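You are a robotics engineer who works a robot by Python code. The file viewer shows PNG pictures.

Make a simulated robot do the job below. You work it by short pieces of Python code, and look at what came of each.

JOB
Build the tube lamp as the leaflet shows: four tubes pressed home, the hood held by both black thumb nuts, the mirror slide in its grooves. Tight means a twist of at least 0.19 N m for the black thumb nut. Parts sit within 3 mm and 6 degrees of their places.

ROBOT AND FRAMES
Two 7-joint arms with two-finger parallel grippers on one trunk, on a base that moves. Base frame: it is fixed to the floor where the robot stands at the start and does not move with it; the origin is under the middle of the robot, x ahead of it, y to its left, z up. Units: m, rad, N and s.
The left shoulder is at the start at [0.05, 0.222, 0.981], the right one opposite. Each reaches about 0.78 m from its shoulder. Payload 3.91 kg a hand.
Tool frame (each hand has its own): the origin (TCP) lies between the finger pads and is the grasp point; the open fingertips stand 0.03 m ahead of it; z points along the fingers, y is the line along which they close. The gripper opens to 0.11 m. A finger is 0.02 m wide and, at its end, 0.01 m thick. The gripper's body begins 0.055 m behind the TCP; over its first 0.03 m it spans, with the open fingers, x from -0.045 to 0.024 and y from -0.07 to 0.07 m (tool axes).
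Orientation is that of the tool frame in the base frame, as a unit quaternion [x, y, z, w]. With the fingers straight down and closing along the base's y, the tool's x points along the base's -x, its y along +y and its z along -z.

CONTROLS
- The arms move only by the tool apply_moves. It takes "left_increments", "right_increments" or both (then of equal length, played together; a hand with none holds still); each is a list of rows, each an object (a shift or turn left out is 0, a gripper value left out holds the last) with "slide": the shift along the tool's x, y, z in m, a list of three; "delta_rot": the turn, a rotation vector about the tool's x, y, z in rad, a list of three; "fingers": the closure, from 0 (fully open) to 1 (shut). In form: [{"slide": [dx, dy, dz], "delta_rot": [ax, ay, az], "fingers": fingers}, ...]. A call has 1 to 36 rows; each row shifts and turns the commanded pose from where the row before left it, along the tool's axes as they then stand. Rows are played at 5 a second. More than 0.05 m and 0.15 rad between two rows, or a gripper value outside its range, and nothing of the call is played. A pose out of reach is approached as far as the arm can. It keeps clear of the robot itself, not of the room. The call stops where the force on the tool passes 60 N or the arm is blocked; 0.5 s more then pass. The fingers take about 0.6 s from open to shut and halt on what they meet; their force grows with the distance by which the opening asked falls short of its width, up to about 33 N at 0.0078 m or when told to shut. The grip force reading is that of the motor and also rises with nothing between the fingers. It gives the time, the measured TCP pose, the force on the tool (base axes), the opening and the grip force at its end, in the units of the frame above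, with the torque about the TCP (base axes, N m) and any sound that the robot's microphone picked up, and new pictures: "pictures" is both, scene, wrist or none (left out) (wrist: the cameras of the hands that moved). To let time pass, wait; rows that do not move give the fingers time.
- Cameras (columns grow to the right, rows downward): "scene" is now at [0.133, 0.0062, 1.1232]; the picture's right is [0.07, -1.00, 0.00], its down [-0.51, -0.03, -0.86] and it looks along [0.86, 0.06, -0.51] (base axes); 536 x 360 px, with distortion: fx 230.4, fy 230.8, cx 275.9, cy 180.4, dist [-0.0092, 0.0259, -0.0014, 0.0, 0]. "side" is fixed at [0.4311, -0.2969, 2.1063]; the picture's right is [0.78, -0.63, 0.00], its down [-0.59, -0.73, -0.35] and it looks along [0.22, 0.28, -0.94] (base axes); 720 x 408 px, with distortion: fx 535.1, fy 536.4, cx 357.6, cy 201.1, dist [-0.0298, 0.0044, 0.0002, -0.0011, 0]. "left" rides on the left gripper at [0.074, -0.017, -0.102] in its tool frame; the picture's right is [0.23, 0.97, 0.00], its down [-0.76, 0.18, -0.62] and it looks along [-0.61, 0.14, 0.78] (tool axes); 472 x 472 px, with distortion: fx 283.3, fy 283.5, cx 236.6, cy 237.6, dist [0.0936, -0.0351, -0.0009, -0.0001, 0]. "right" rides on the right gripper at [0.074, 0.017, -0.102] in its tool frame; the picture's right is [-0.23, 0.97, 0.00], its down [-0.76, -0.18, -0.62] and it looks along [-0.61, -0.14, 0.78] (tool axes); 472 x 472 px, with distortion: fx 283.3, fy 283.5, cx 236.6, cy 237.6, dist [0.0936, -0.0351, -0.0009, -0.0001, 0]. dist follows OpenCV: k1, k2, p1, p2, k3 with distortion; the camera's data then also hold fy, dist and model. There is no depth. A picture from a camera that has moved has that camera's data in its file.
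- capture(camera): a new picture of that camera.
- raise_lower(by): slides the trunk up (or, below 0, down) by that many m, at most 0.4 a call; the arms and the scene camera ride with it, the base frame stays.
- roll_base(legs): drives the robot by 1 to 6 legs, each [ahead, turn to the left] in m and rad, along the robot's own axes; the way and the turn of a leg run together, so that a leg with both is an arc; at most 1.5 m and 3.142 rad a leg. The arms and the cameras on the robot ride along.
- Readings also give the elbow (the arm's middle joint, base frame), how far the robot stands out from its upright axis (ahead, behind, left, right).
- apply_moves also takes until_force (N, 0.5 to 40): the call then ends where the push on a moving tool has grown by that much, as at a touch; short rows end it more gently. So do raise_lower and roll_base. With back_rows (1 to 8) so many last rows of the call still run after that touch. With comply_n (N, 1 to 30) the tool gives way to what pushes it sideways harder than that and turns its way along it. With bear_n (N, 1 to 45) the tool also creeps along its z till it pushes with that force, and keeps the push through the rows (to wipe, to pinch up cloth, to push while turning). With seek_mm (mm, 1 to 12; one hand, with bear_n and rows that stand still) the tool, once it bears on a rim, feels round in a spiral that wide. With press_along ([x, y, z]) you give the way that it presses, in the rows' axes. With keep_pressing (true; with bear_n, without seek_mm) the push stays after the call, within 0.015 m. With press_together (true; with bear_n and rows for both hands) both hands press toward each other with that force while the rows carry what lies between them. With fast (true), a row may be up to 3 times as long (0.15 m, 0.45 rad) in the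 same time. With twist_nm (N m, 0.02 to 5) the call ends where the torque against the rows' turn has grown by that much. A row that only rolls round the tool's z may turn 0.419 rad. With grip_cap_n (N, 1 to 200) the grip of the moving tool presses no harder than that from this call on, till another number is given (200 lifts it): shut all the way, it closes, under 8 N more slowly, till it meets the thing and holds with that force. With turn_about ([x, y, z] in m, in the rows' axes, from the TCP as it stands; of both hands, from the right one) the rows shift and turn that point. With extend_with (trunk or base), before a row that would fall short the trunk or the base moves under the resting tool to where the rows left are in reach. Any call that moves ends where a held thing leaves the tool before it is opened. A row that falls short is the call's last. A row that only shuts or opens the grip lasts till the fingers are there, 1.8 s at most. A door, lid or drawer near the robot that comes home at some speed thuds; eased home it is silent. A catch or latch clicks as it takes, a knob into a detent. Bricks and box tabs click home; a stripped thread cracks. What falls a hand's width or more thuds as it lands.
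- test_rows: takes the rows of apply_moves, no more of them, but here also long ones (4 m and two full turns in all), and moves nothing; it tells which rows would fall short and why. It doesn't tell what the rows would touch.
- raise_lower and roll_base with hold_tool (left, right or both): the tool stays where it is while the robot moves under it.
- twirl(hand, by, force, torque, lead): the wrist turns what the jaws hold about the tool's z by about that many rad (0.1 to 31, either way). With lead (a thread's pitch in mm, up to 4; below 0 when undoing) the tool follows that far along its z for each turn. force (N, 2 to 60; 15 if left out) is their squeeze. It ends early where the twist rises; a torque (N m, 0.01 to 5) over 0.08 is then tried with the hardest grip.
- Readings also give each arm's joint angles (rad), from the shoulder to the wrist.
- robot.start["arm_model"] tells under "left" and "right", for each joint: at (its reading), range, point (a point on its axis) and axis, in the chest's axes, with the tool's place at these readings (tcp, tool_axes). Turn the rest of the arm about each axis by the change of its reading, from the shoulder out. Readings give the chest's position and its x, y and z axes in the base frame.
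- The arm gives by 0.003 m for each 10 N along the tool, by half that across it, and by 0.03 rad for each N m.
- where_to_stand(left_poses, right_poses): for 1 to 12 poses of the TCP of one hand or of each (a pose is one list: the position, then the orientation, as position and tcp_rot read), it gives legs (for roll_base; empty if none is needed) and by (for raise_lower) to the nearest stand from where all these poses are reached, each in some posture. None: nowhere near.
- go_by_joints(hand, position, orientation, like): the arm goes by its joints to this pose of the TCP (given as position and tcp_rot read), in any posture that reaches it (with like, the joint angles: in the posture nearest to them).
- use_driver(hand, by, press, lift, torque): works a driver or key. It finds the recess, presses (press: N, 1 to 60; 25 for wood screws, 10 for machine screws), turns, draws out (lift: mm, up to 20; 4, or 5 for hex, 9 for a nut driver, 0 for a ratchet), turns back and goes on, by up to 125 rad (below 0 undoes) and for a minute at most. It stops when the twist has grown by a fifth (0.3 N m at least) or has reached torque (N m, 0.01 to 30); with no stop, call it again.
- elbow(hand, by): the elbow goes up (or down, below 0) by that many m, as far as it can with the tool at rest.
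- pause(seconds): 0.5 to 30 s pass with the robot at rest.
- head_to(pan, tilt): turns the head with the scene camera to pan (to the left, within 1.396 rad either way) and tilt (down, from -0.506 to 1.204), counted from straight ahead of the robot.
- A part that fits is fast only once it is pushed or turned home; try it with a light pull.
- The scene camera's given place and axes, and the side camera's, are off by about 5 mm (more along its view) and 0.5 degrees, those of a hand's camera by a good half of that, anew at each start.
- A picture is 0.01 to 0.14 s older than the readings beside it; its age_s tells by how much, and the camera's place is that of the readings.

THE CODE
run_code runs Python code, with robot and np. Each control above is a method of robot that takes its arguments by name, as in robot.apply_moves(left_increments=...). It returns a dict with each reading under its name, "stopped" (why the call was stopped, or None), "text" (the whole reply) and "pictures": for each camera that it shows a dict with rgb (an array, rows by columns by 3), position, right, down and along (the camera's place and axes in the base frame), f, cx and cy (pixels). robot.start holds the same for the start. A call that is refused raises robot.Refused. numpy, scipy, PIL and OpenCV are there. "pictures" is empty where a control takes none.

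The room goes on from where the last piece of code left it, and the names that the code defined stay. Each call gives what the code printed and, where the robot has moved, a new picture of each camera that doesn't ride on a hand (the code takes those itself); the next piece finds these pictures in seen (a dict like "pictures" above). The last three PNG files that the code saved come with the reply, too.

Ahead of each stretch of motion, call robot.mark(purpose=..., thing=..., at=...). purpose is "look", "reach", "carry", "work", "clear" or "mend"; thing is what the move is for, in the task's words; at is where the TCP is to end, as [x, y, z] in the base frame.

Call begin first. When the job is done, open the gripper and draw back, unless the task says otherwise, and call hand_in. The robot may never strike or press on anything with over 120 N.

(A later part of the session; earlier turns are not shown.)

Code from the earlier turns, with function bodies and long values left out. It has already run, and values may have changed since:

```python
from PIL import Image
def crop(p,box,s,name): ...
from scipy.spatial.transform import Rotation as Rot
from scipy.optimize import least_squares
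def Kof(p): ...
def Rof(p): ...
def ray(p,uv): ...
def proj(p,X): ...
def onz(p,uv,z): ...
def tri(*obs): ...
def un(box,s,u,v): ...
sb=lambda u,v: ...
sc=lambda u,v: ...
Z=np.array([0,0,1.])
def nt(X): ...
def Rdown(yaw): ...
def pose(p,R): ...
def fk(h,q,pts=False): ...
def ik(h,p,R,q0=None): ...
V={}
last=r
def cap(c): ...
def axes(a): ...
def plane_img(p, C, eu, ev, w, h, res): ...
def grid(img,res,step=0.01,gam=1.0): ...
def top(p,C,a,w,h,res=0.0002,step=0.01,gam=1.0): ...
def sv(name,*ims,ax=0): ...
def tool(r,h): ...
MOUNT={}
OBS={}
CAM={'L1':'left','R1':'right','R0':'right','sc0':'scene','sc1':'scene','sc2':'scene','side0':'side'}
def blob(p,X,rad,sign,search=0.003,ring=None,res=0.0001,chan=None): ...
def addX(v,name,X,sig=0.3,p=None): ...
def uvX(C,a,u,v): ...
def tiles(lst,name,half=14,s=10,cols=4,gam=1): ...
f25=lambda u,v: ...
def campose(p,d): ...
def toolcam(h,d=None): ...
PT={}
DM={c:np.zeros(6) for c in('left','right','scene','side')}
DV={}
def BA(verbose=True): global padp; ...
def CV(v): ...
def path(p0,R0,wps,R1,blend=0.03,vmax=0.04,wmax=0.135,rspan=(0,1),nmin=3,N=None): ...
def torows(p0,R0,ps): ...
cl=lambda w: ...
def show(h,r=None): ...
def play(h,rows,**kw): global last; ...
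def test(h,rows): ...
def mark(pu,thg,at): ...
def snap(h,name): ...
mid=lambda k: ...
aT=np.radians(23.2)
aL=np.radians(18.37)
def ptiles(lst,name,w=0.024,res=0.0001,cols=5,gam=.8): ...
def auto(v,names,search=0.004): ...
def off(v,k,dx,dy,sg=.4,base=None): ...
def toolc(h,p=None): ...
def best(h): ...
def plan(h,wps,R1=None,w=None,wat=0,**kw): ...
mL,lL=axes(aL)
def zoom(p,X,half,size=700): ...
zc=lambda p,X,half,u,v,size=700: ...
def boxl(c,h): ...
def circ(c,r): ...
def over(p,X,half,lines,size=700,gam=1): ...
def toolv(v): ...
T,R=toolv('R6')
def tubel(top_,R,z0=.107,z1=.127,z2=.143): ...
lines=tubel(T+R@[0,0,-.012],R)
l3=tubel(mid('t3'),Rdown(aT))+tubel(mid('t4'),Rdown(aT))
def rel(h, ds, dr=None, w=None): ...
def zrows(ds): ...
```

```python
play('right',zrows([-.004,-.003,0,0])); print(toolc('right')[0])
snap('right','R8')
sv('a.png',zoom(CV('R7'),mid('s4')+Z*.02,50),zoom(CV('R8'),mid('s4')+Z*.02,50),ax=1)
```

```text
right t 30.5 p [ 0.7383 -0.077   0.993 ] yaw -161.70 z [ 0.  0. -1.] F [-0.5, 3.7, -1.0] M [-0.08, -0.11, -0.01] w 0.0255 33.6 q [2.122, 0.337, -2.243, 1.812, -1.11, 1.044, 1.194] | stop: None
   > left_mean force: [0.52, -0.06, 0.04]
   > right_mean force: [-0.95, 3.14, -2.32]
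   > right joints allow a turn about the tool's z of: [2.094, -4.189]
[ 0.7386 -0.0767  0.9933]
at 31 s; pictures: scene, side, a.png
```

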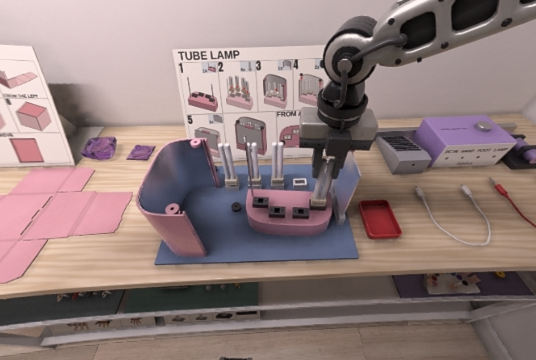

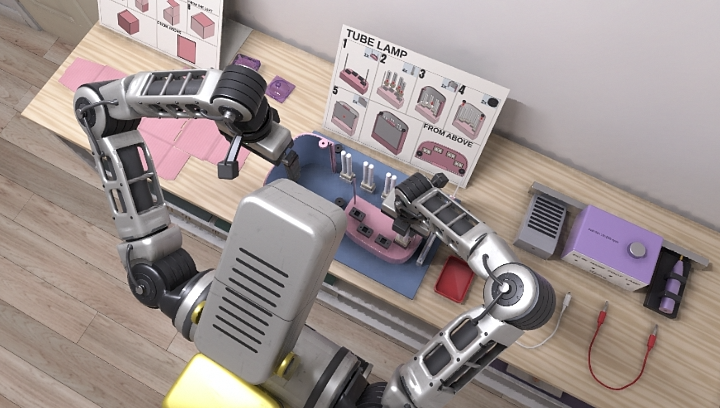

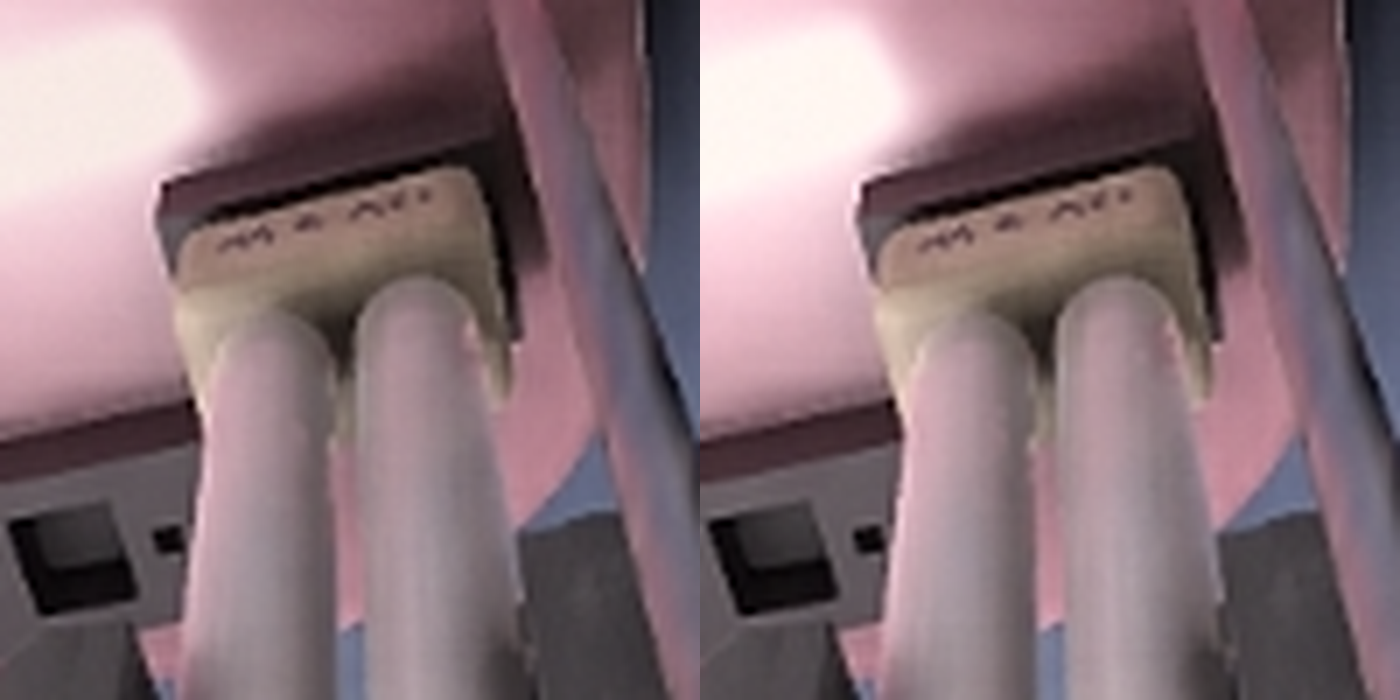

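```python
T,R=best('right')
mark('clear','first tube',T+Z*.08)
play('right',[{'fingers':cl(.040)}])
g=mid('t3');g[2]=0.947
mark('reach','second tube',g)
a=g+Z*.055
rows=plan('right',[T+Z*.095,a+Z*.05,a],Rdown(aT-np.pi),vmax=.03,blend=.025,rspan=(.3,.8))
play('right',rows); snap('right','R9')
crop(V['R9'],(0,0,472,340),2.5,'a.png')
```

```text
right t 31.2 p [ 0.7389 -0.0786  0.9946] yaw -161.70 z [ 0.  0. -1.] F [0.3, 0.3, 0.7] M [0.04, 0.0, 0.04] w 0.0407 0.0 q [2.124, 0.34, -2.243, 1.812, -1.11, 1.047, 1.192] | stop: None
   > left_mean force: [0.08, -0.01, -0.16]
   > right_mean force: [-0.2, 1.46, -0.75]
   > right joints allow a turn about the tool's z of: [2.094, -4.189]
right t 33.7 p [0.7976 0.0432 1.002 ] yaw -156.68 z [ 0.0016  0.0024 -1.    ] F [-1.2, -0.2, 0.5] M [0.0, -0.02, 0.0] w 0.0407 0.2 q [1.909, -0.023, -2.136, 1.103, -0.986, 1.257, 0.869] | stop: None
   > right joints allow a turn about the tool's z of: [2.269, -3.84]
at 34 s; pictures: scene, side, a.png
```

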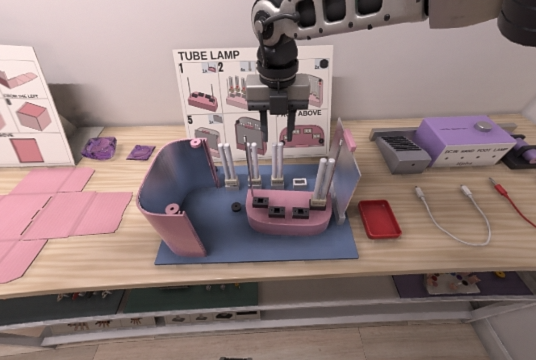

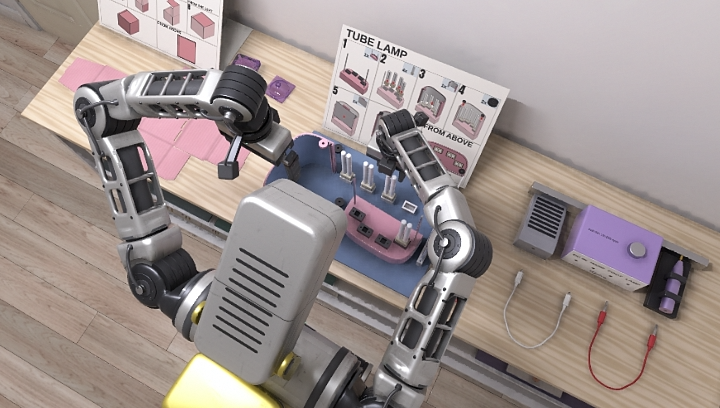

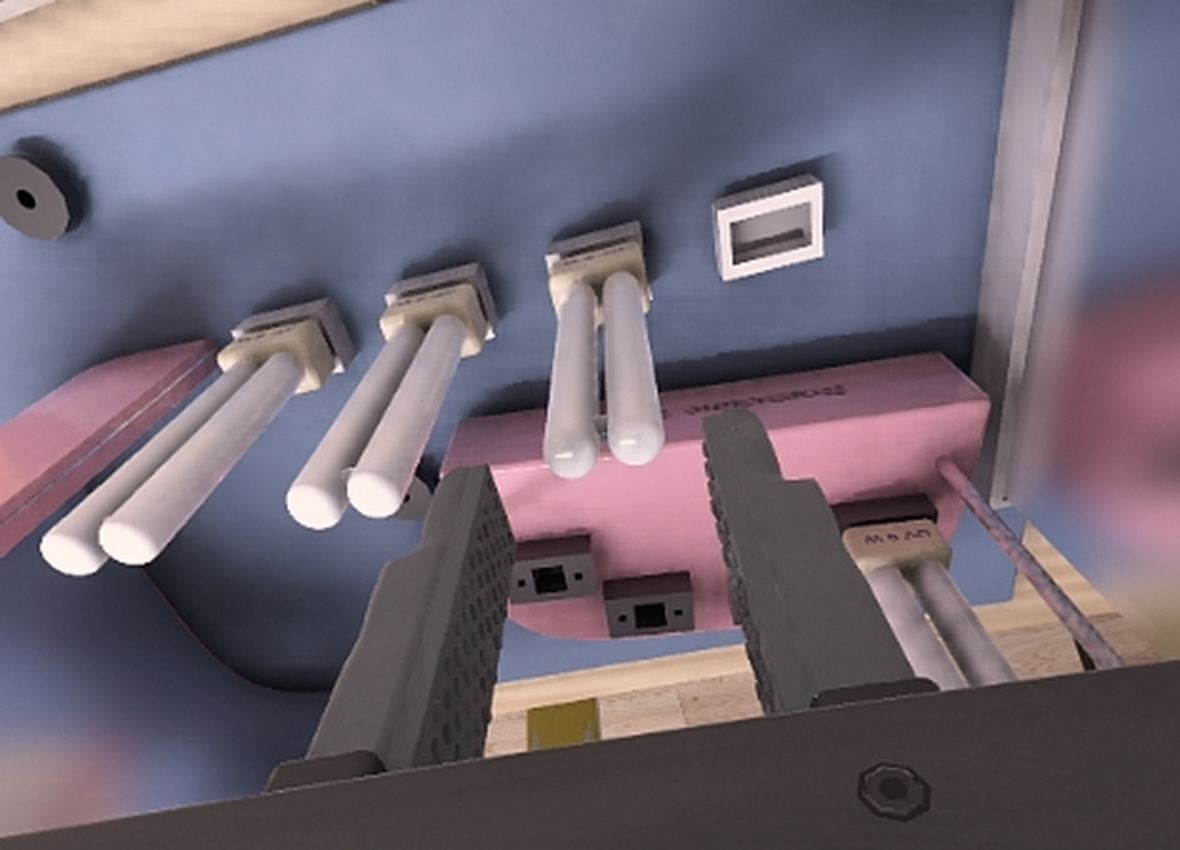

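```python
def loc(v,names=(),search=0.004):
    if names: auto(v,names,search)
    ks=[k for (vv,k) in OBS if vv==v and k in PT]
    X=np.array([PT[k] for k in ks]);U=np.array([OBS[(v,k)][0] for k in ks]);S=np.array([OBS[(v,k)][1] for k in ks])
    f=lambda d:np.r_[d/np.array([.0007]*3+[.002]*3),((proj(campose(V[v],DM[CAM[v]]+d),X)-U)/S[:,None]).ravel()]
    s=least_squares(f,np.zeros(6),x_scale=1e-3,loss='soft_l1',f_scale=2); DV[v]=s.x
    T,R=toolv(v) if CAM[v] in MOUNT else (None,np.eye(3))
    print('loc',v,(s.x*1000).round(1),'res',np.abs(s.fun[6:]).max().round(1),'T',T,'z',R[:,2]); return T,R
def planf(pose0,wps,R1=None,w=None,wat=0,**kw):
    p0,R0=pose0; rows=torows(p0,R0,path(p0,R0,wps,R0 if R1 is None else R1,**kw))
    if w is not None: rows[wat]['fingers']=cl(w)
    return rows
ps=loc('R9',['s1a','s1b','s2a','s2b','t1a','t1b','t2a','t2b'])
OBS[('R9','nut2')]=(f25(26,199),.5); OBS[('side0','nut2')]=(np.array(sb(441,140)),.5)
assert np.linalg.norm(ps[0]-best('right')[0])<0.002
play('right',planf(ps,[g+Z*.04,g],Rdown(aT-np.pi),vmax=.02,rspan=(0,.4)))
snap('right','R10')
play('right',[{'fingers':1.0}]); snap('right','R11')
def hc(k): return np.array(Image.fromarray(V[k]['rgb']).crop((170,90,330,290)).resize((480,600),Image.LANCZOS))
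sv('a.png',hc('R5'),hc('R10'),hc('R11'),ax=1)
```

```text
R9 s1a [-2.   1.1  0. ] 54.3
R9 s1b [-1.7  1.1  0. ] 60.1
R9 s2a [-2.   0.8  0. ] 46.5
R9 s2b [-1.8  0.8  0. ] 51.3
R9 t1a [-2.7  2.7  0. ] 103.8
R9 t1b [-2.9  2.3  0. ] 100.1
R9 t2a [-2.3  1.6  0. ] 87.6
R9 t2b [-2.4  1.5  0. ] 83.9
loc R9 [ 1.  -1.6  0.8 -0.8  1.   2.5] res 1.1 T [0.7979 0.0425 1.0016] z [ 0.0007 -0.0011 -1.    ]
right t 34.9 p [0.7984 0.0426 0.9469] yaw -156.68 z [ 0.002   0.0004 -1.    ] F [0.4, 0.1, 0.0] M [0.03, -0.01, -0.02] w 0.0407 0.0 q [1.808, -0.04, -2.178, 1.086, -1.038, 1.171, 0.88] | stop: None
   > right joints allow a turn about the tool's z of: [2.269, -3.84]
right t 35.5 p [0.7985 0.0423 0.9473] yaw -156.68 z [ 0.0039  0.0008 -1.    ] F [0.6, 0.3, 0.7] M [-0.03, -0.02, -0.02] w 0.0256 32.7 q [1.81, -0.04, -2.18, 1.087, -1.038, 1.171, 0.881] | stop: None
   > left_mean force: [-0.28, -0.11, 0.08]
   > right_mean force: [0.31, -0.1, 0.11]
   > right joints allow a turn about the tool's z of: [2.269, -3.84]
at 36 s; pictures: scene, side, a.png
```

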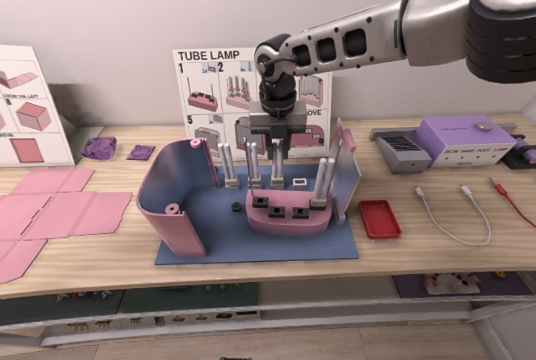

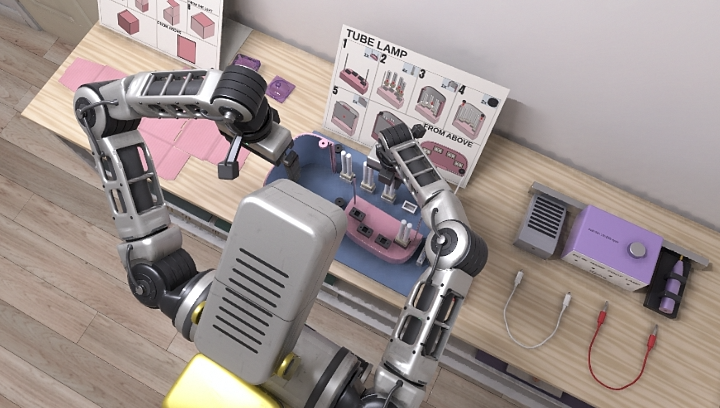

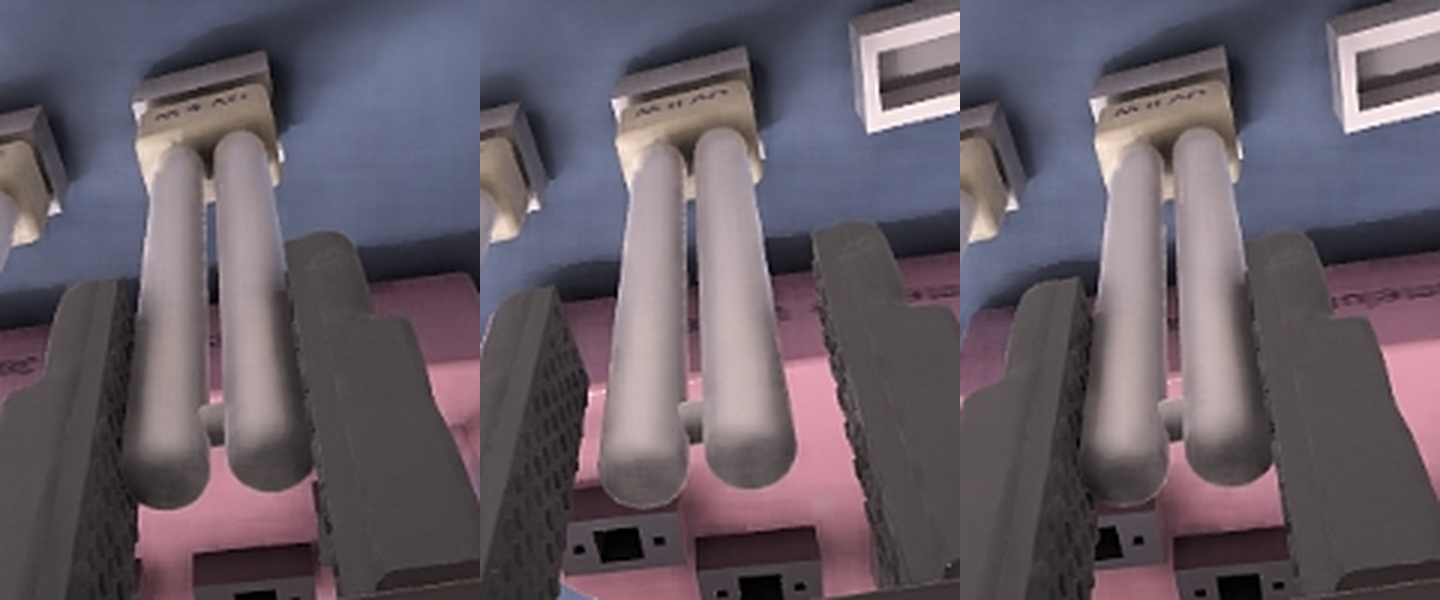

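```python
def carry_tube(sk,name,side,v):
    s=mid(sk); s[2]=1.017
    T,R=best('right')
    mark('carry',name,[*s[:2],0.993])
    rows=plan('right',[T+Z*0.05,T+Z*0.08-mL*0.02]+[s+x for x in side]+[s],Rdown(aL-np.pi),vmax=.022,blend=0.014,rspan=(.3,.9))
    play('right',rows); snap('right','R'+v); snap('left','L'+v); snap('scene','sc'+v); DV['L'+v]=DV['L1'];DV['sc'+v]=DV['sc2']
def check_tube(sk,v,names):
    T,R=loc('R'+v,names)
    ideal=mid(sk); ideal[2]=T[2]+.012
    lines=tubel(ideal,Rdown(aL),z0=.109,z1=.130,z2=.143)
    e=T+R@[0,0,.125]-mid(sk); print('axis off (m,l) mm',e@mL*1000,e@lL*1000,' TCP off',(T-mid(sk))@mL*1000,(T-mid(sk))@lL*1000)
    sv('a.png',over(CV('R'+v),T-Z*.1,35,lines),over(CV('R'+v),T,45,lines),ax=1)
    sv('b.png',over(CV('L'+v),mid(sk)+Z*.02,25,lines),over(CV('sc'+v),mid(sk)+Z*.02,20,lines),ax=1)
    return T,R
carry_tube('s3','second tube',[mL*.012+lL*.016+Z*.008],'12')
check_tube('s3','12',['s1a','s1b','s2a','s2b'])
```

```text
right t 38.3 p [ 0.7043 -0.0489  1.0175] yaw -161.94 z [-0.0046  0.0033 -1.    ] F [0.0, -0.1, -0.3] M [0.0, -0.02, 0.0] w 0.0254 33.0 q [2.175, 0.25, -2.183, 1.826, -1.037, 1.063, 1.276] | stop: None
   > right joints allow a turn about the tool's z of: [2.094, -4.363]
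R12 s1a [-0.2 -0.6  0. ] 101.5
R12 s1b [-0.1 -0.6  0. ] 91.5
R12 s2a [-0.2 -0.6  0. ] 71.4
R12 s2b [ 0.  -0.6  0. ] 74.4
loc R12 [-0.3 -0.1 -0.1  0.2 -0.9  0.4] res 0.9 T [ 0.7047 -0.0497  1.0171] z [-0.0045  0.0024 -1.    ]
axis off (m,l) mm 0.9170660677729358 -0.6152808408776138  TCP off 1.3571076952847358 -1.0733923078832242
at 38 s; pictures: scene, side, a.png, b.png
```

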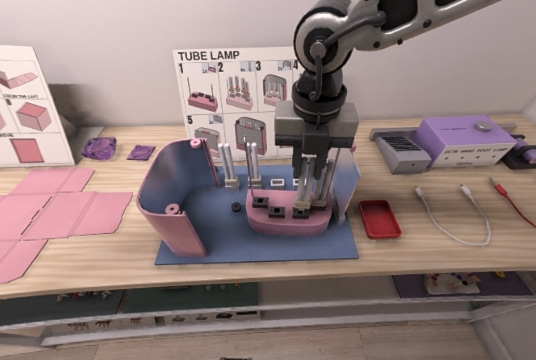

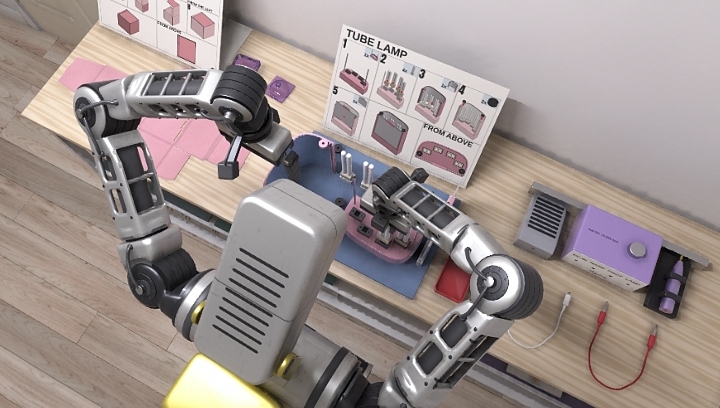

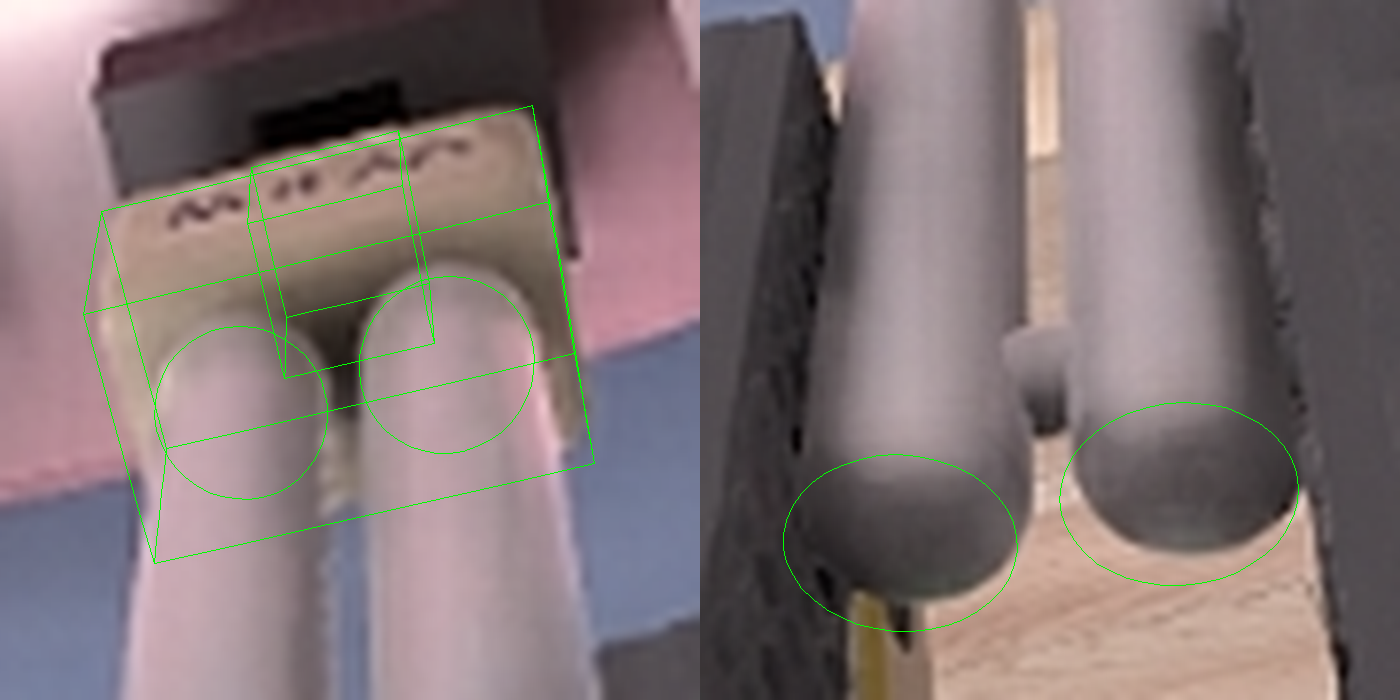

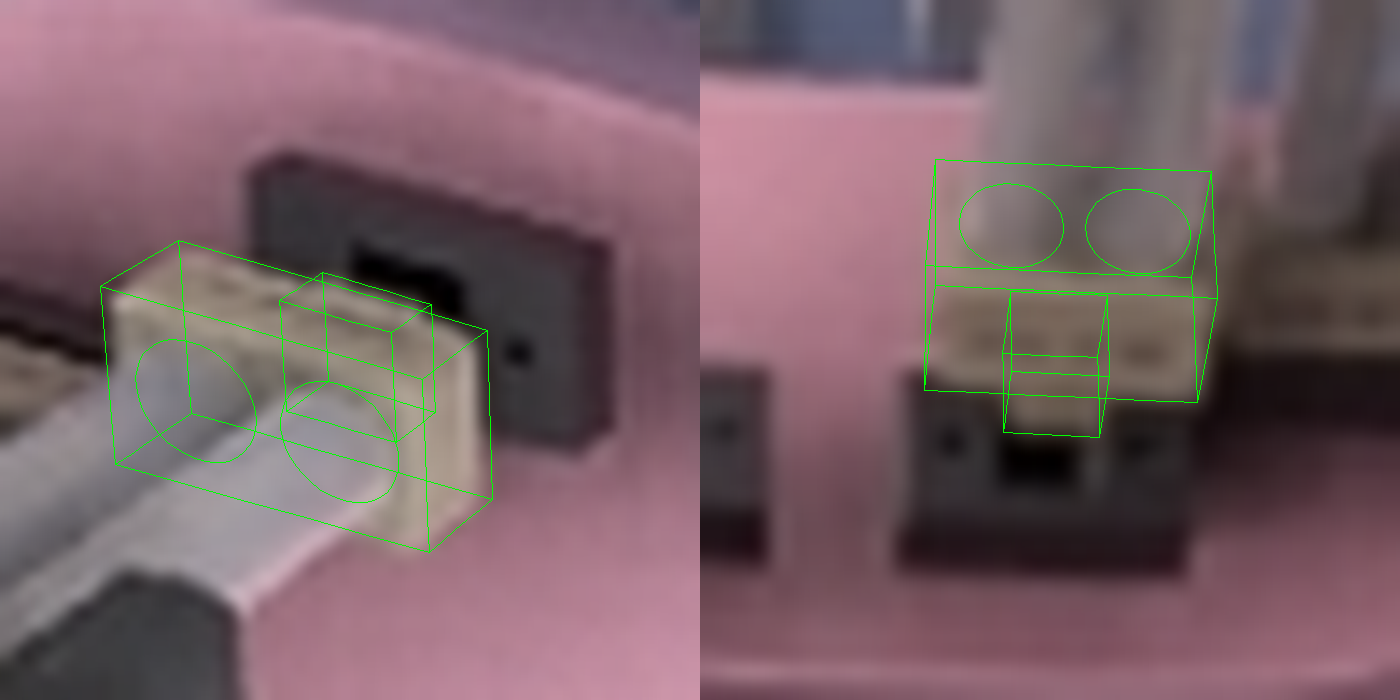

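```python
def insert(sk,name,T,R,dm=0,dl=0):
    s=mid(sk)+mL*dm+lL*dl; Rg=Rdown(aL-np.pi)
    mark('work',name,[*s[:2],0.993])
    zs=[1.0135,1.010,1.007,1.004,1.001,.998,.9955,.993,.991,.989,.987]
    rows=torows(T,R,[(np.array([s[0],s[1],z]),Rg) for z in zs])
    play('right',rows,until_force=12); print(toolc('right')[0])
insert('s3','second tube',*toolv('R12'))
```

```text
right t 41.2 p [ 0.7028 -0.0484  0.9932] yaw -161.83 z [ 0.0043 -0.0013 -1.    ] F [0.0, -0.2, -0.1] M [-0.02, -0.08, 0.01] w 0.0254 32.6 q [2.136, 0.225, -2.213, 1.833, -1.084, 1.014, 1.309] | stop: stopped in row 11 (right hand): the force on the tool changed by as much as was asked; the commanded pose now lies on the row's line, as far along as the tool got
   > right joints allow a turn about the tool's z of: [2.094, -4.363]
   > heard: snap
[ 0.7035 -0.0492  0.9934]
at 41 s; pictures: scene, side
```

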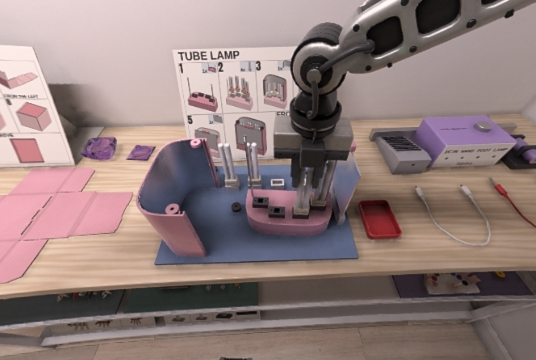

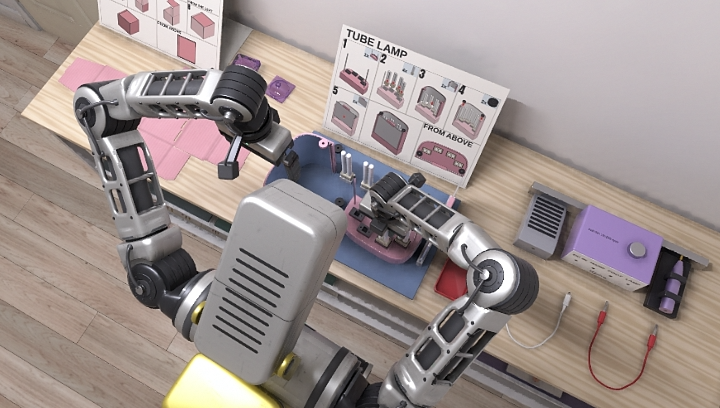

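```python
play('right',zrows([-.0013,0,0]))
print(last.keys())
assert last['right_mean force'][2]<-1.2 and last['right_position'][2]<0.9942
T,R=best('right')
mark('clear','second tube',T+Z*.06)
play('right',[{'fingers':cl(.040)}])
g=mid('t2');g[2]=0.947
mark('reach','third tube',g)
a=g+Z*.055
rows=plan('right',[T+Z*.085,a+Z*.085,a],Rdown(aT-np.pi),vmax=.032,blend=.03,rspan=(.3,.8))
test('right',rows)
play('right',rows); snap('right','R13')
crop(V['R13'],(0,0,472,340),2.5,'a.png')
```

```text
right t 41.8 p [ 0.7025 -0.0483  0.9932] yaw -161.83 z [ 0.0043 -0.0013 -1.    ] F [2.6, -0.9, -1.6] M [-0.03, -0.18, 0.02] w 0.0254 33.1 q [2.138, 0.223, -2.213, 1.834, -1.086, 1.012, 1.312] | stop: None
   > left_mean force: [0.19, -0.05, 0.19]
   > right_mean force: [2.02, -1.36, -2.49]
   > right joints allow a turn about the tool's z of: [2.094, -4.363]
dict_keys(['stopped', 'text', 'clock', 'left_position', 'left_tcp_rot', 'left_contact_force', 'left_mean force', 'left_moment', 'left_width', 'left_finger_force', 'left_joint angles', 'left_elbow', 'right_position', 'right_tcp_rot', 'right_contact_force', 'right_mean force', 'right_moment', 'right_width', 'right_finger_force', 'right_joint angles', 'right_elbow', "right joints allow a turn about the tool's z of", 'trunk travel left (down, up)', 'robot x, y, heading', 'stands out', 'chest position', 'chest axes', 'head pan, tilt', 'stops so far', 'pictures'])
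right t 42.4 p [ 0.7016 -0.0473  0.995 ] yaw -161.47 z [ 0.0046 -0.0033 -1.    ] F [-0.9, 0.0, 0.5] M [0.02, -0.01, 0.02] w 0.0405 0.0 q [2.138, 0.222, -2.21, 1.833, -1.084, 1.016, 1.306] | stop: None
   > left_mean force: [-0.32, 0.19, 0.25]
   > right_mean force: [1.14, -0.54, -1.18]
   > right joints allow a turn about the tool's z of: [2.094, -4.363]
12 every row is in reach
right t 45.2 p [0.775  0.0967 0.9974] yaw -157.16 z [-0.0039 -0.0008 -1.    ] F [-0.3, -0.2, 0.4] M [0.02, 0.01, 0.02] w 0.0405 0.0 q [1.838, -0.204, -2.093, 0.876, -0.983, 1.33, 0.881] | stop: None
   > right joints allow a turn about the tool's z of: [2.269, -3.84]
at 45 s; pictures: scene, side, a.png
```

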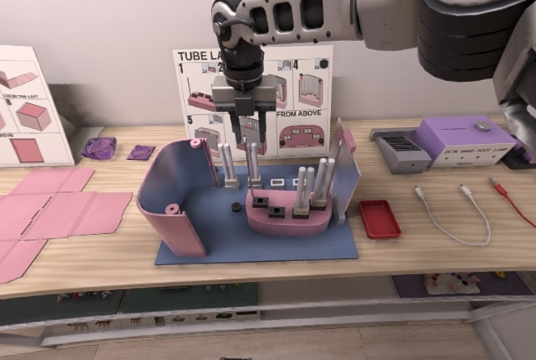

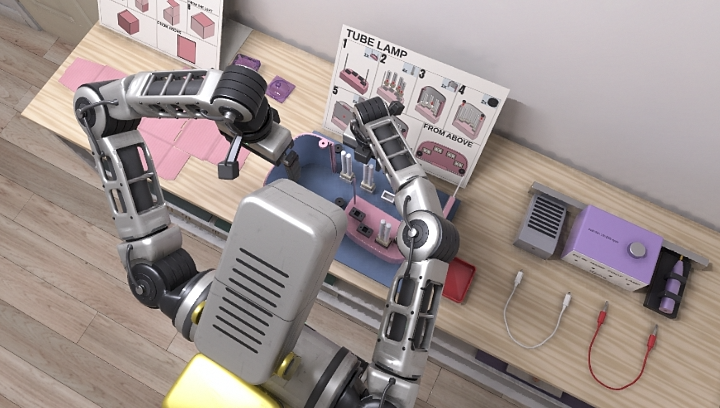

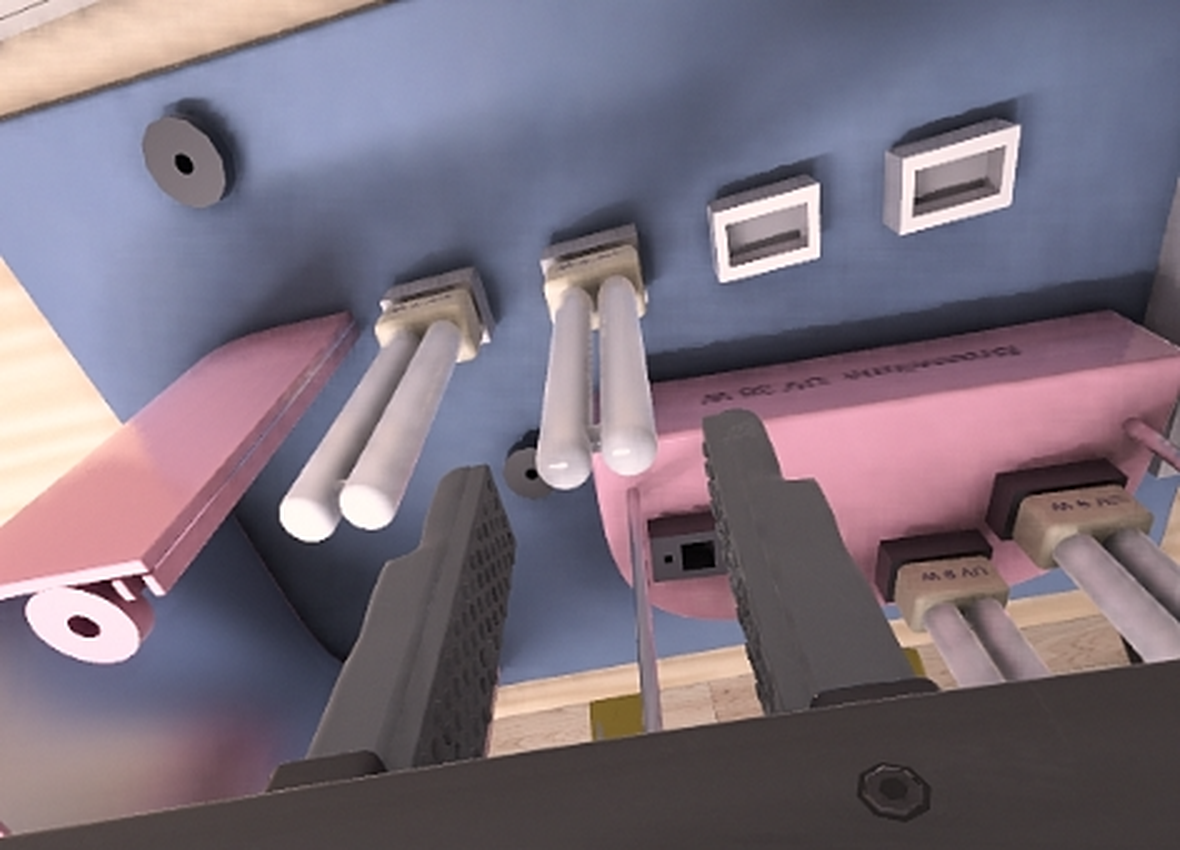

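```python
print(last['chest position'],last['robot x, y, heading'])
ps=loc('R13',['s1a','nut1','t1a','t1b','eye2'])
OBS[('R13','nut2')]=(f25(184,163),.5)
assert np.linalg.norm(ps[0]-best('right')[0])<0.002
play('right',planf(ps,[g+Z*.04,g],Rdown(aT-np.pi),vmax=.02,rspan=(0,.4)))
snap('right','R14')
assert np.linalg.norm(best('right')[0]-g)<0.0025 and np.linalg.norm(last['right_contact_force'])<3
play('right',[{'fingers':1.0}]); snap('right','R15')
sv('a.png',hc('R11'),hc('R14'),hc('R15'),ax=1)
```

```text
[0.3191, -0.1439, 1.1808] [0.3181, -0.1425, 0.348]
R13 s1a [-0.6  1.8  0. ] 59.2
R13 nut1 [-0.8  1.3  0. ] 90.7
R13 t1a [-1.3  1.5  0. ] 116.8
R13 t1b [-1.4  1.7  0. ] 94.4
R13 eye2 [-1.   1.5  0. ] 167.5
loc R13 [ 1.3 -0.6 -0.3 -0.8  1.1  1.3] res 1.1 T [0.7757 0.0963 0.9991] z [-0.0036 -0.0022 -1.    ]
right t 46.4 p [0.7755 0.0983 0.9475] yaw -156.68 z [-0.002  -0.0004 -1.    ] F [0.5, 0.1, 0.5] M [0.0, -0.02, 0.03] w 0.0405 0.1 q [1.737, -0.223, -2.135, 0.852, -1.028, 1.253, 0.876] | stop: None
   > right joints allow a turn about the tool's z of: [2.269, -3.84]
right t 46.9 p [0.7755 0.0983 0.9474] yaw -156.68 z [-0.002  -0.0004 -1.    ] F [-0.1, -0.3, -0.8] M [0.0, -0.01, -0.02] w 0.0253 33.2 q [1.737, -0.223, -2.135, 0.852, -1.028, 1.253, 0.876] | stop: None
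   > left_mean force: [-0.09, -0.03, -0.23]
   > right_mean force: [-0.05, -0.53, -0.18]
   > right joints allow a turn about the tool's z of: [2.269, -3.84]
at 47 s; pictures: scene, side, a.png
```

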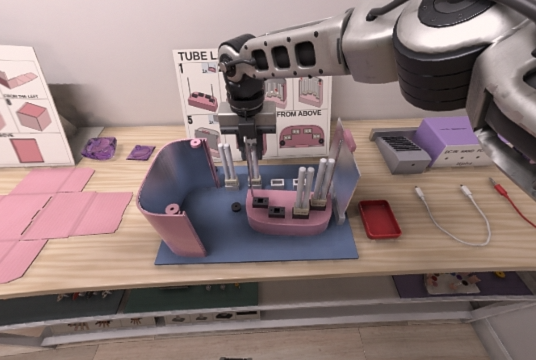

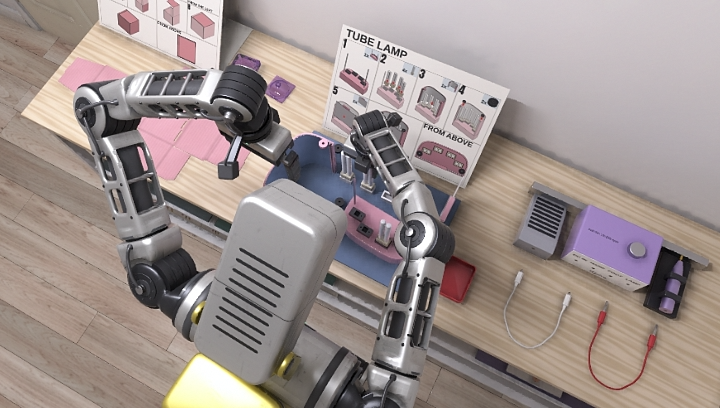

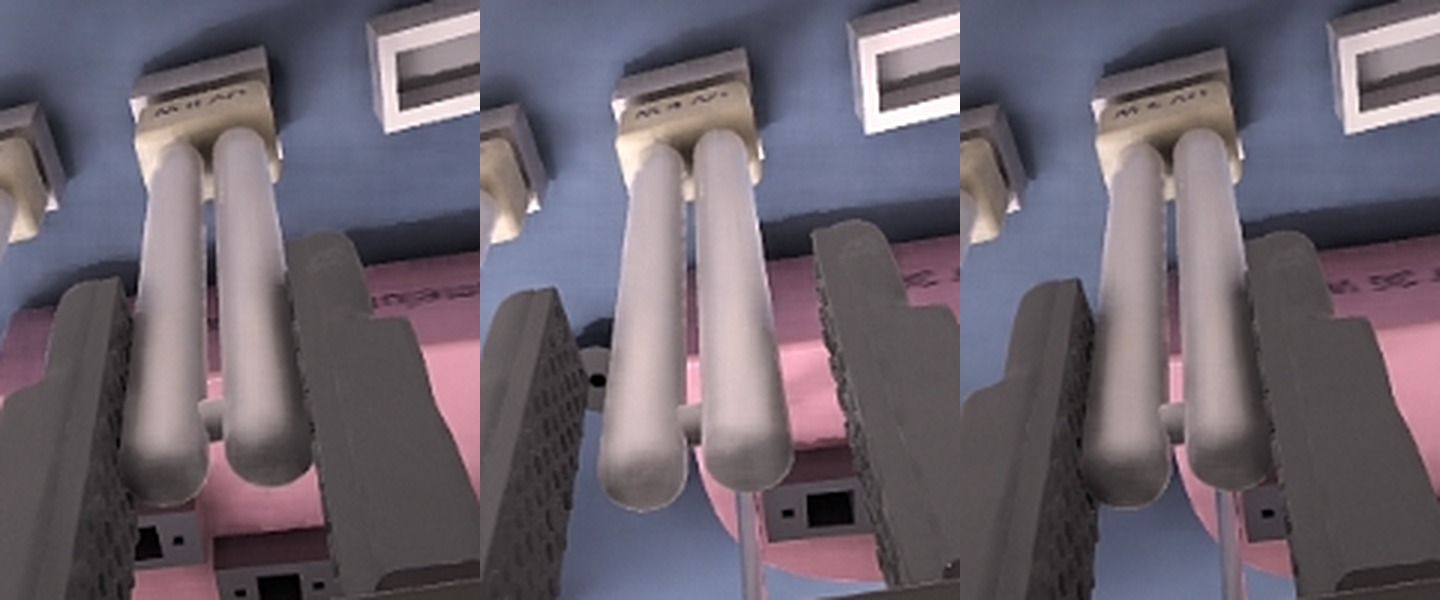

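```python
carry_tube('s2','third tube',[mL*.062+lL*.010+Z*.010],'16')
check_tube('s2','16',['s1a','s1b'])
```

```text
right t 49.7 p [0.6862 0.0004 1.0175] yaw -161.58 z [-0.0017 -0.0023 -1.    ] F [0.2, -0.7, 0.4] M [0.01, 0.02, 0.01] w 0.0253 33.1 q [2.103, 0.117, -2.087, 1.698, -1.042, 1.121, 1.339] | stop: None
   > right joints allow a turn about the tool's z of: [2.094, -4.363]
R16 s1a [-0.8 -0.8  0. ] 84.9
R16 s1b [-0.7 -0.8  0. ] 62.3
loc R16 [-0.5 -0.4 -0.2  1.  -1.  -0.2] res 0.3 T [ 0.6869 -0.0006  1.0172] z [-0.0014  0.0019 -1.    ]
axis off (m,l) mm -0.1721209021048522 -0.40085467225924964  TCP off -0.0813864685298517 -0.6766262738929484
at 50 s; pictures: scene, side, a.png, b.png
```

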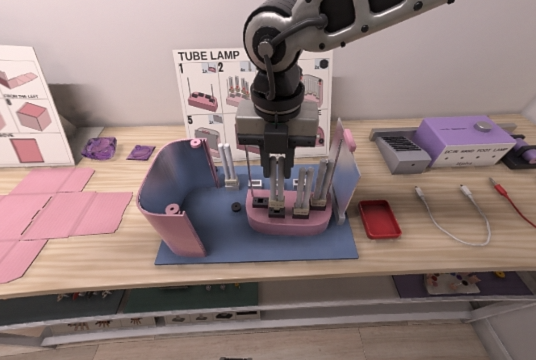

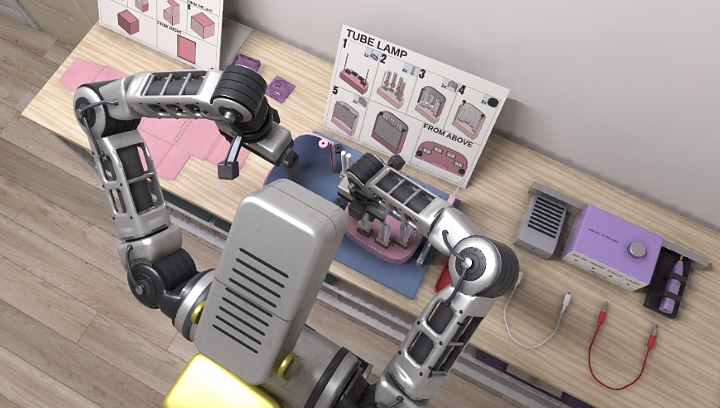

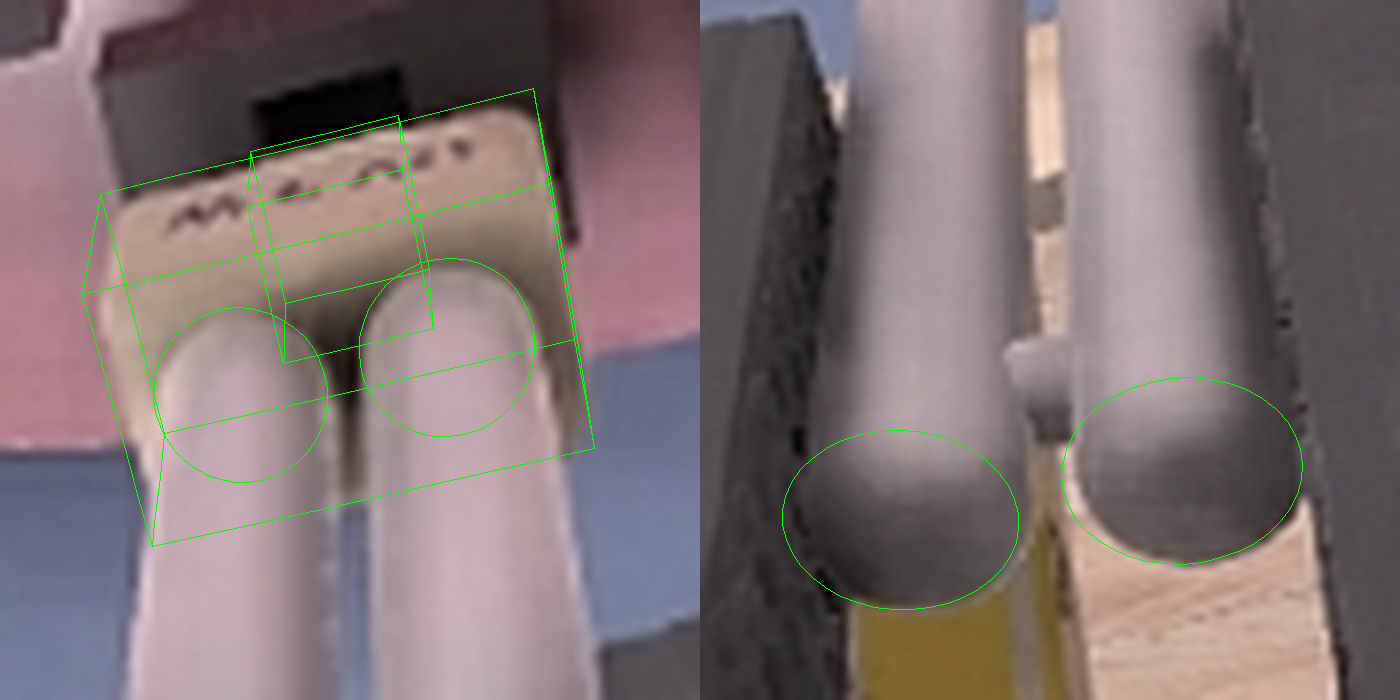

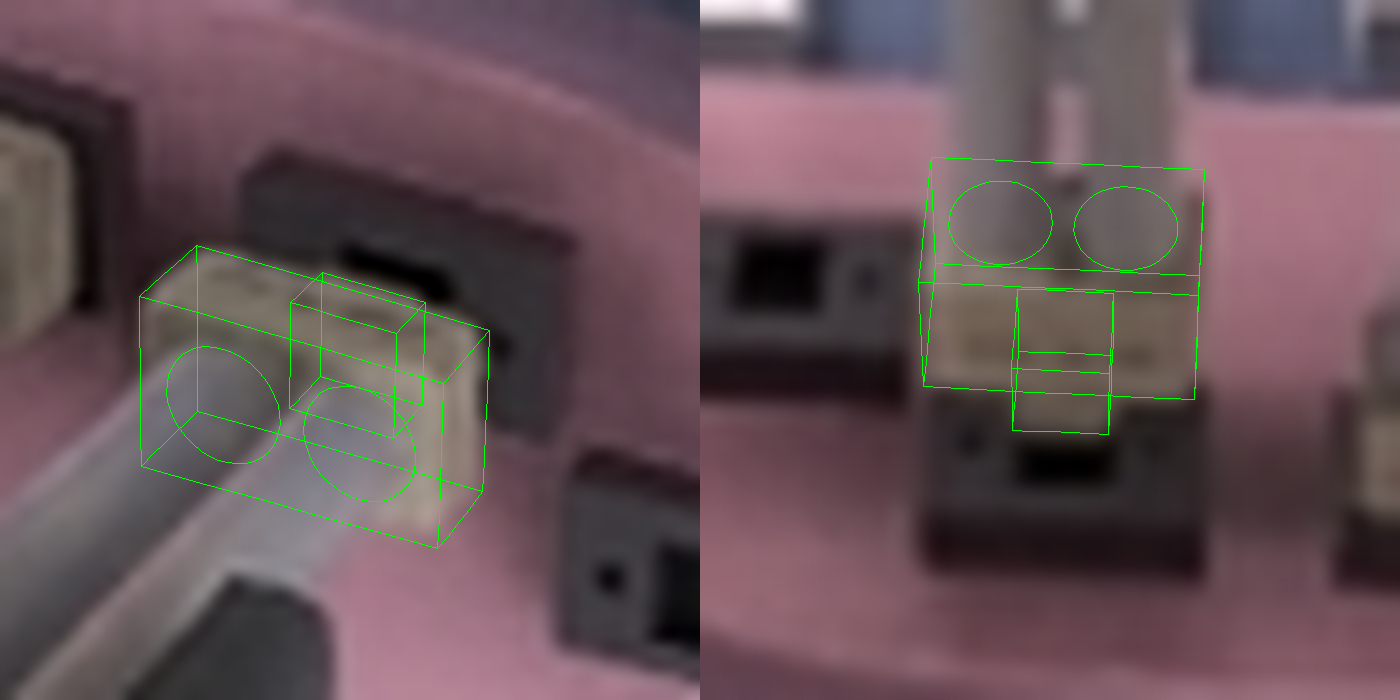

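```python
insert('s2','third tube',*toolv('R16'),dm=.0002)
assert 'snap' in last['text']
play('right',zrows([-.0013,0,0]))
T,R=best('right')
g=mid('t1');g[2]=0.947;a=g+Z*.055
test('right',plan('right',[T+Z*.10,a+Z*.09,g],Rdown(aT-np.pi),vmax=.032,blend=.03,rspan=(.3,.8)))
```

```text
right t 52.6 p [ 0.6876 -0.0001  0.9931] yaw -161.58 z [ 0.  0. -1.] F [-0.3, 0.1, 1.7] M [-0.03, 0.0, 0.01] w 0.0253 33.1 q [2.063, 0.099, -2.119, 1.7, -1.084, 1.073, 1.36] | stop: stopped in row 11 (right hand): the force on the tool changed by as much as was asked; the commanded pose now lies on the row's line, as far along as the tool got
   > right joints allow a turn about the tool's z of: [2.094, -4.363]
   > heard: snap
[0.6865 0.0013 0.9931]
right t 53.3 p [ 0.6877 -0.0002  0.9931] yaw -161.58 z [ 0.  0. -1.] F [-0.4, 2.1, -3.6] M [0.04, -0.03, 0.0] w 0.0253 33.1 q [2.063, 0.101, -2.119, 1.702, -1.086, 1.072, 1.36] | stop: None
   > left_mean force: [0.04, -0.1, -0.24]
   > right_mean force: [-0.73, 2.97, -2.67]
   > right joints allow a turn about the tool's z of: [2.094, -4.363]
15 right hand would fall short: row 10 (row 10: joint 2 at its end (1 is at the shoulder); short by 0.009 m and 0.0 rad; the last pose is in reach with the trunk moved by -0.05 m; with extend_with the robot looks for a place from which the rows are in reach)
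at 53 s; pictures: scene, side
```

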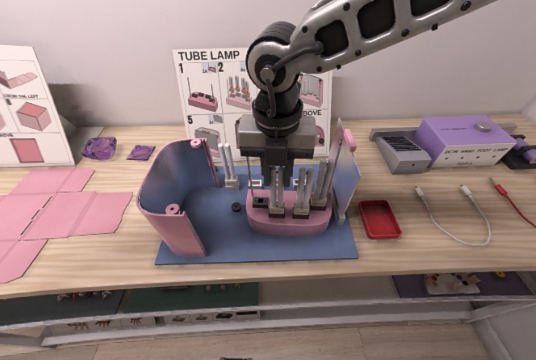

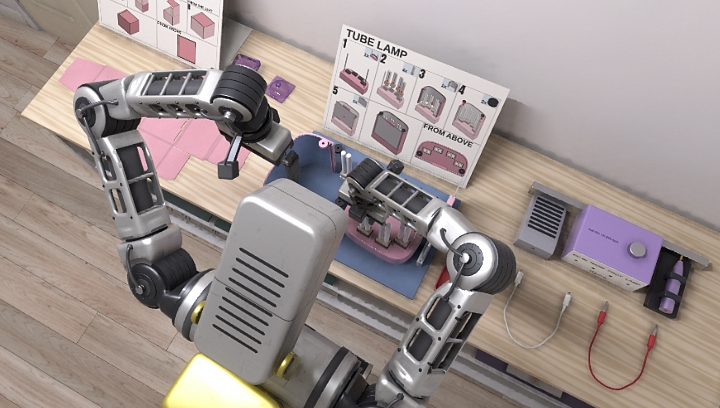

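```python
p=CV('R13')
for uv in((143,565),(165,593)):
    X=onz(p,f25(*uv),0.975); d=X-mid('t1'); print(X,d@axes(aT)[0],d@axes(aT)[1])
# slide corners
crop(V['R2'],(200,80,400,205),6,'a.png'); crop(V['R1'],(225,60,285,210),8,'b.png'); crop(V['L1'],(0,60,100,230),7,'c.png')
```

```text
[0.7424 0.1863 0.975 ] 0.005273669909887288 0.03464407415915037
[0.7355 0.1834 0.975 ] -0.002231684609017305 0.03476019389395979
at 53 s; pictures: a.png, b.png, c.png
```

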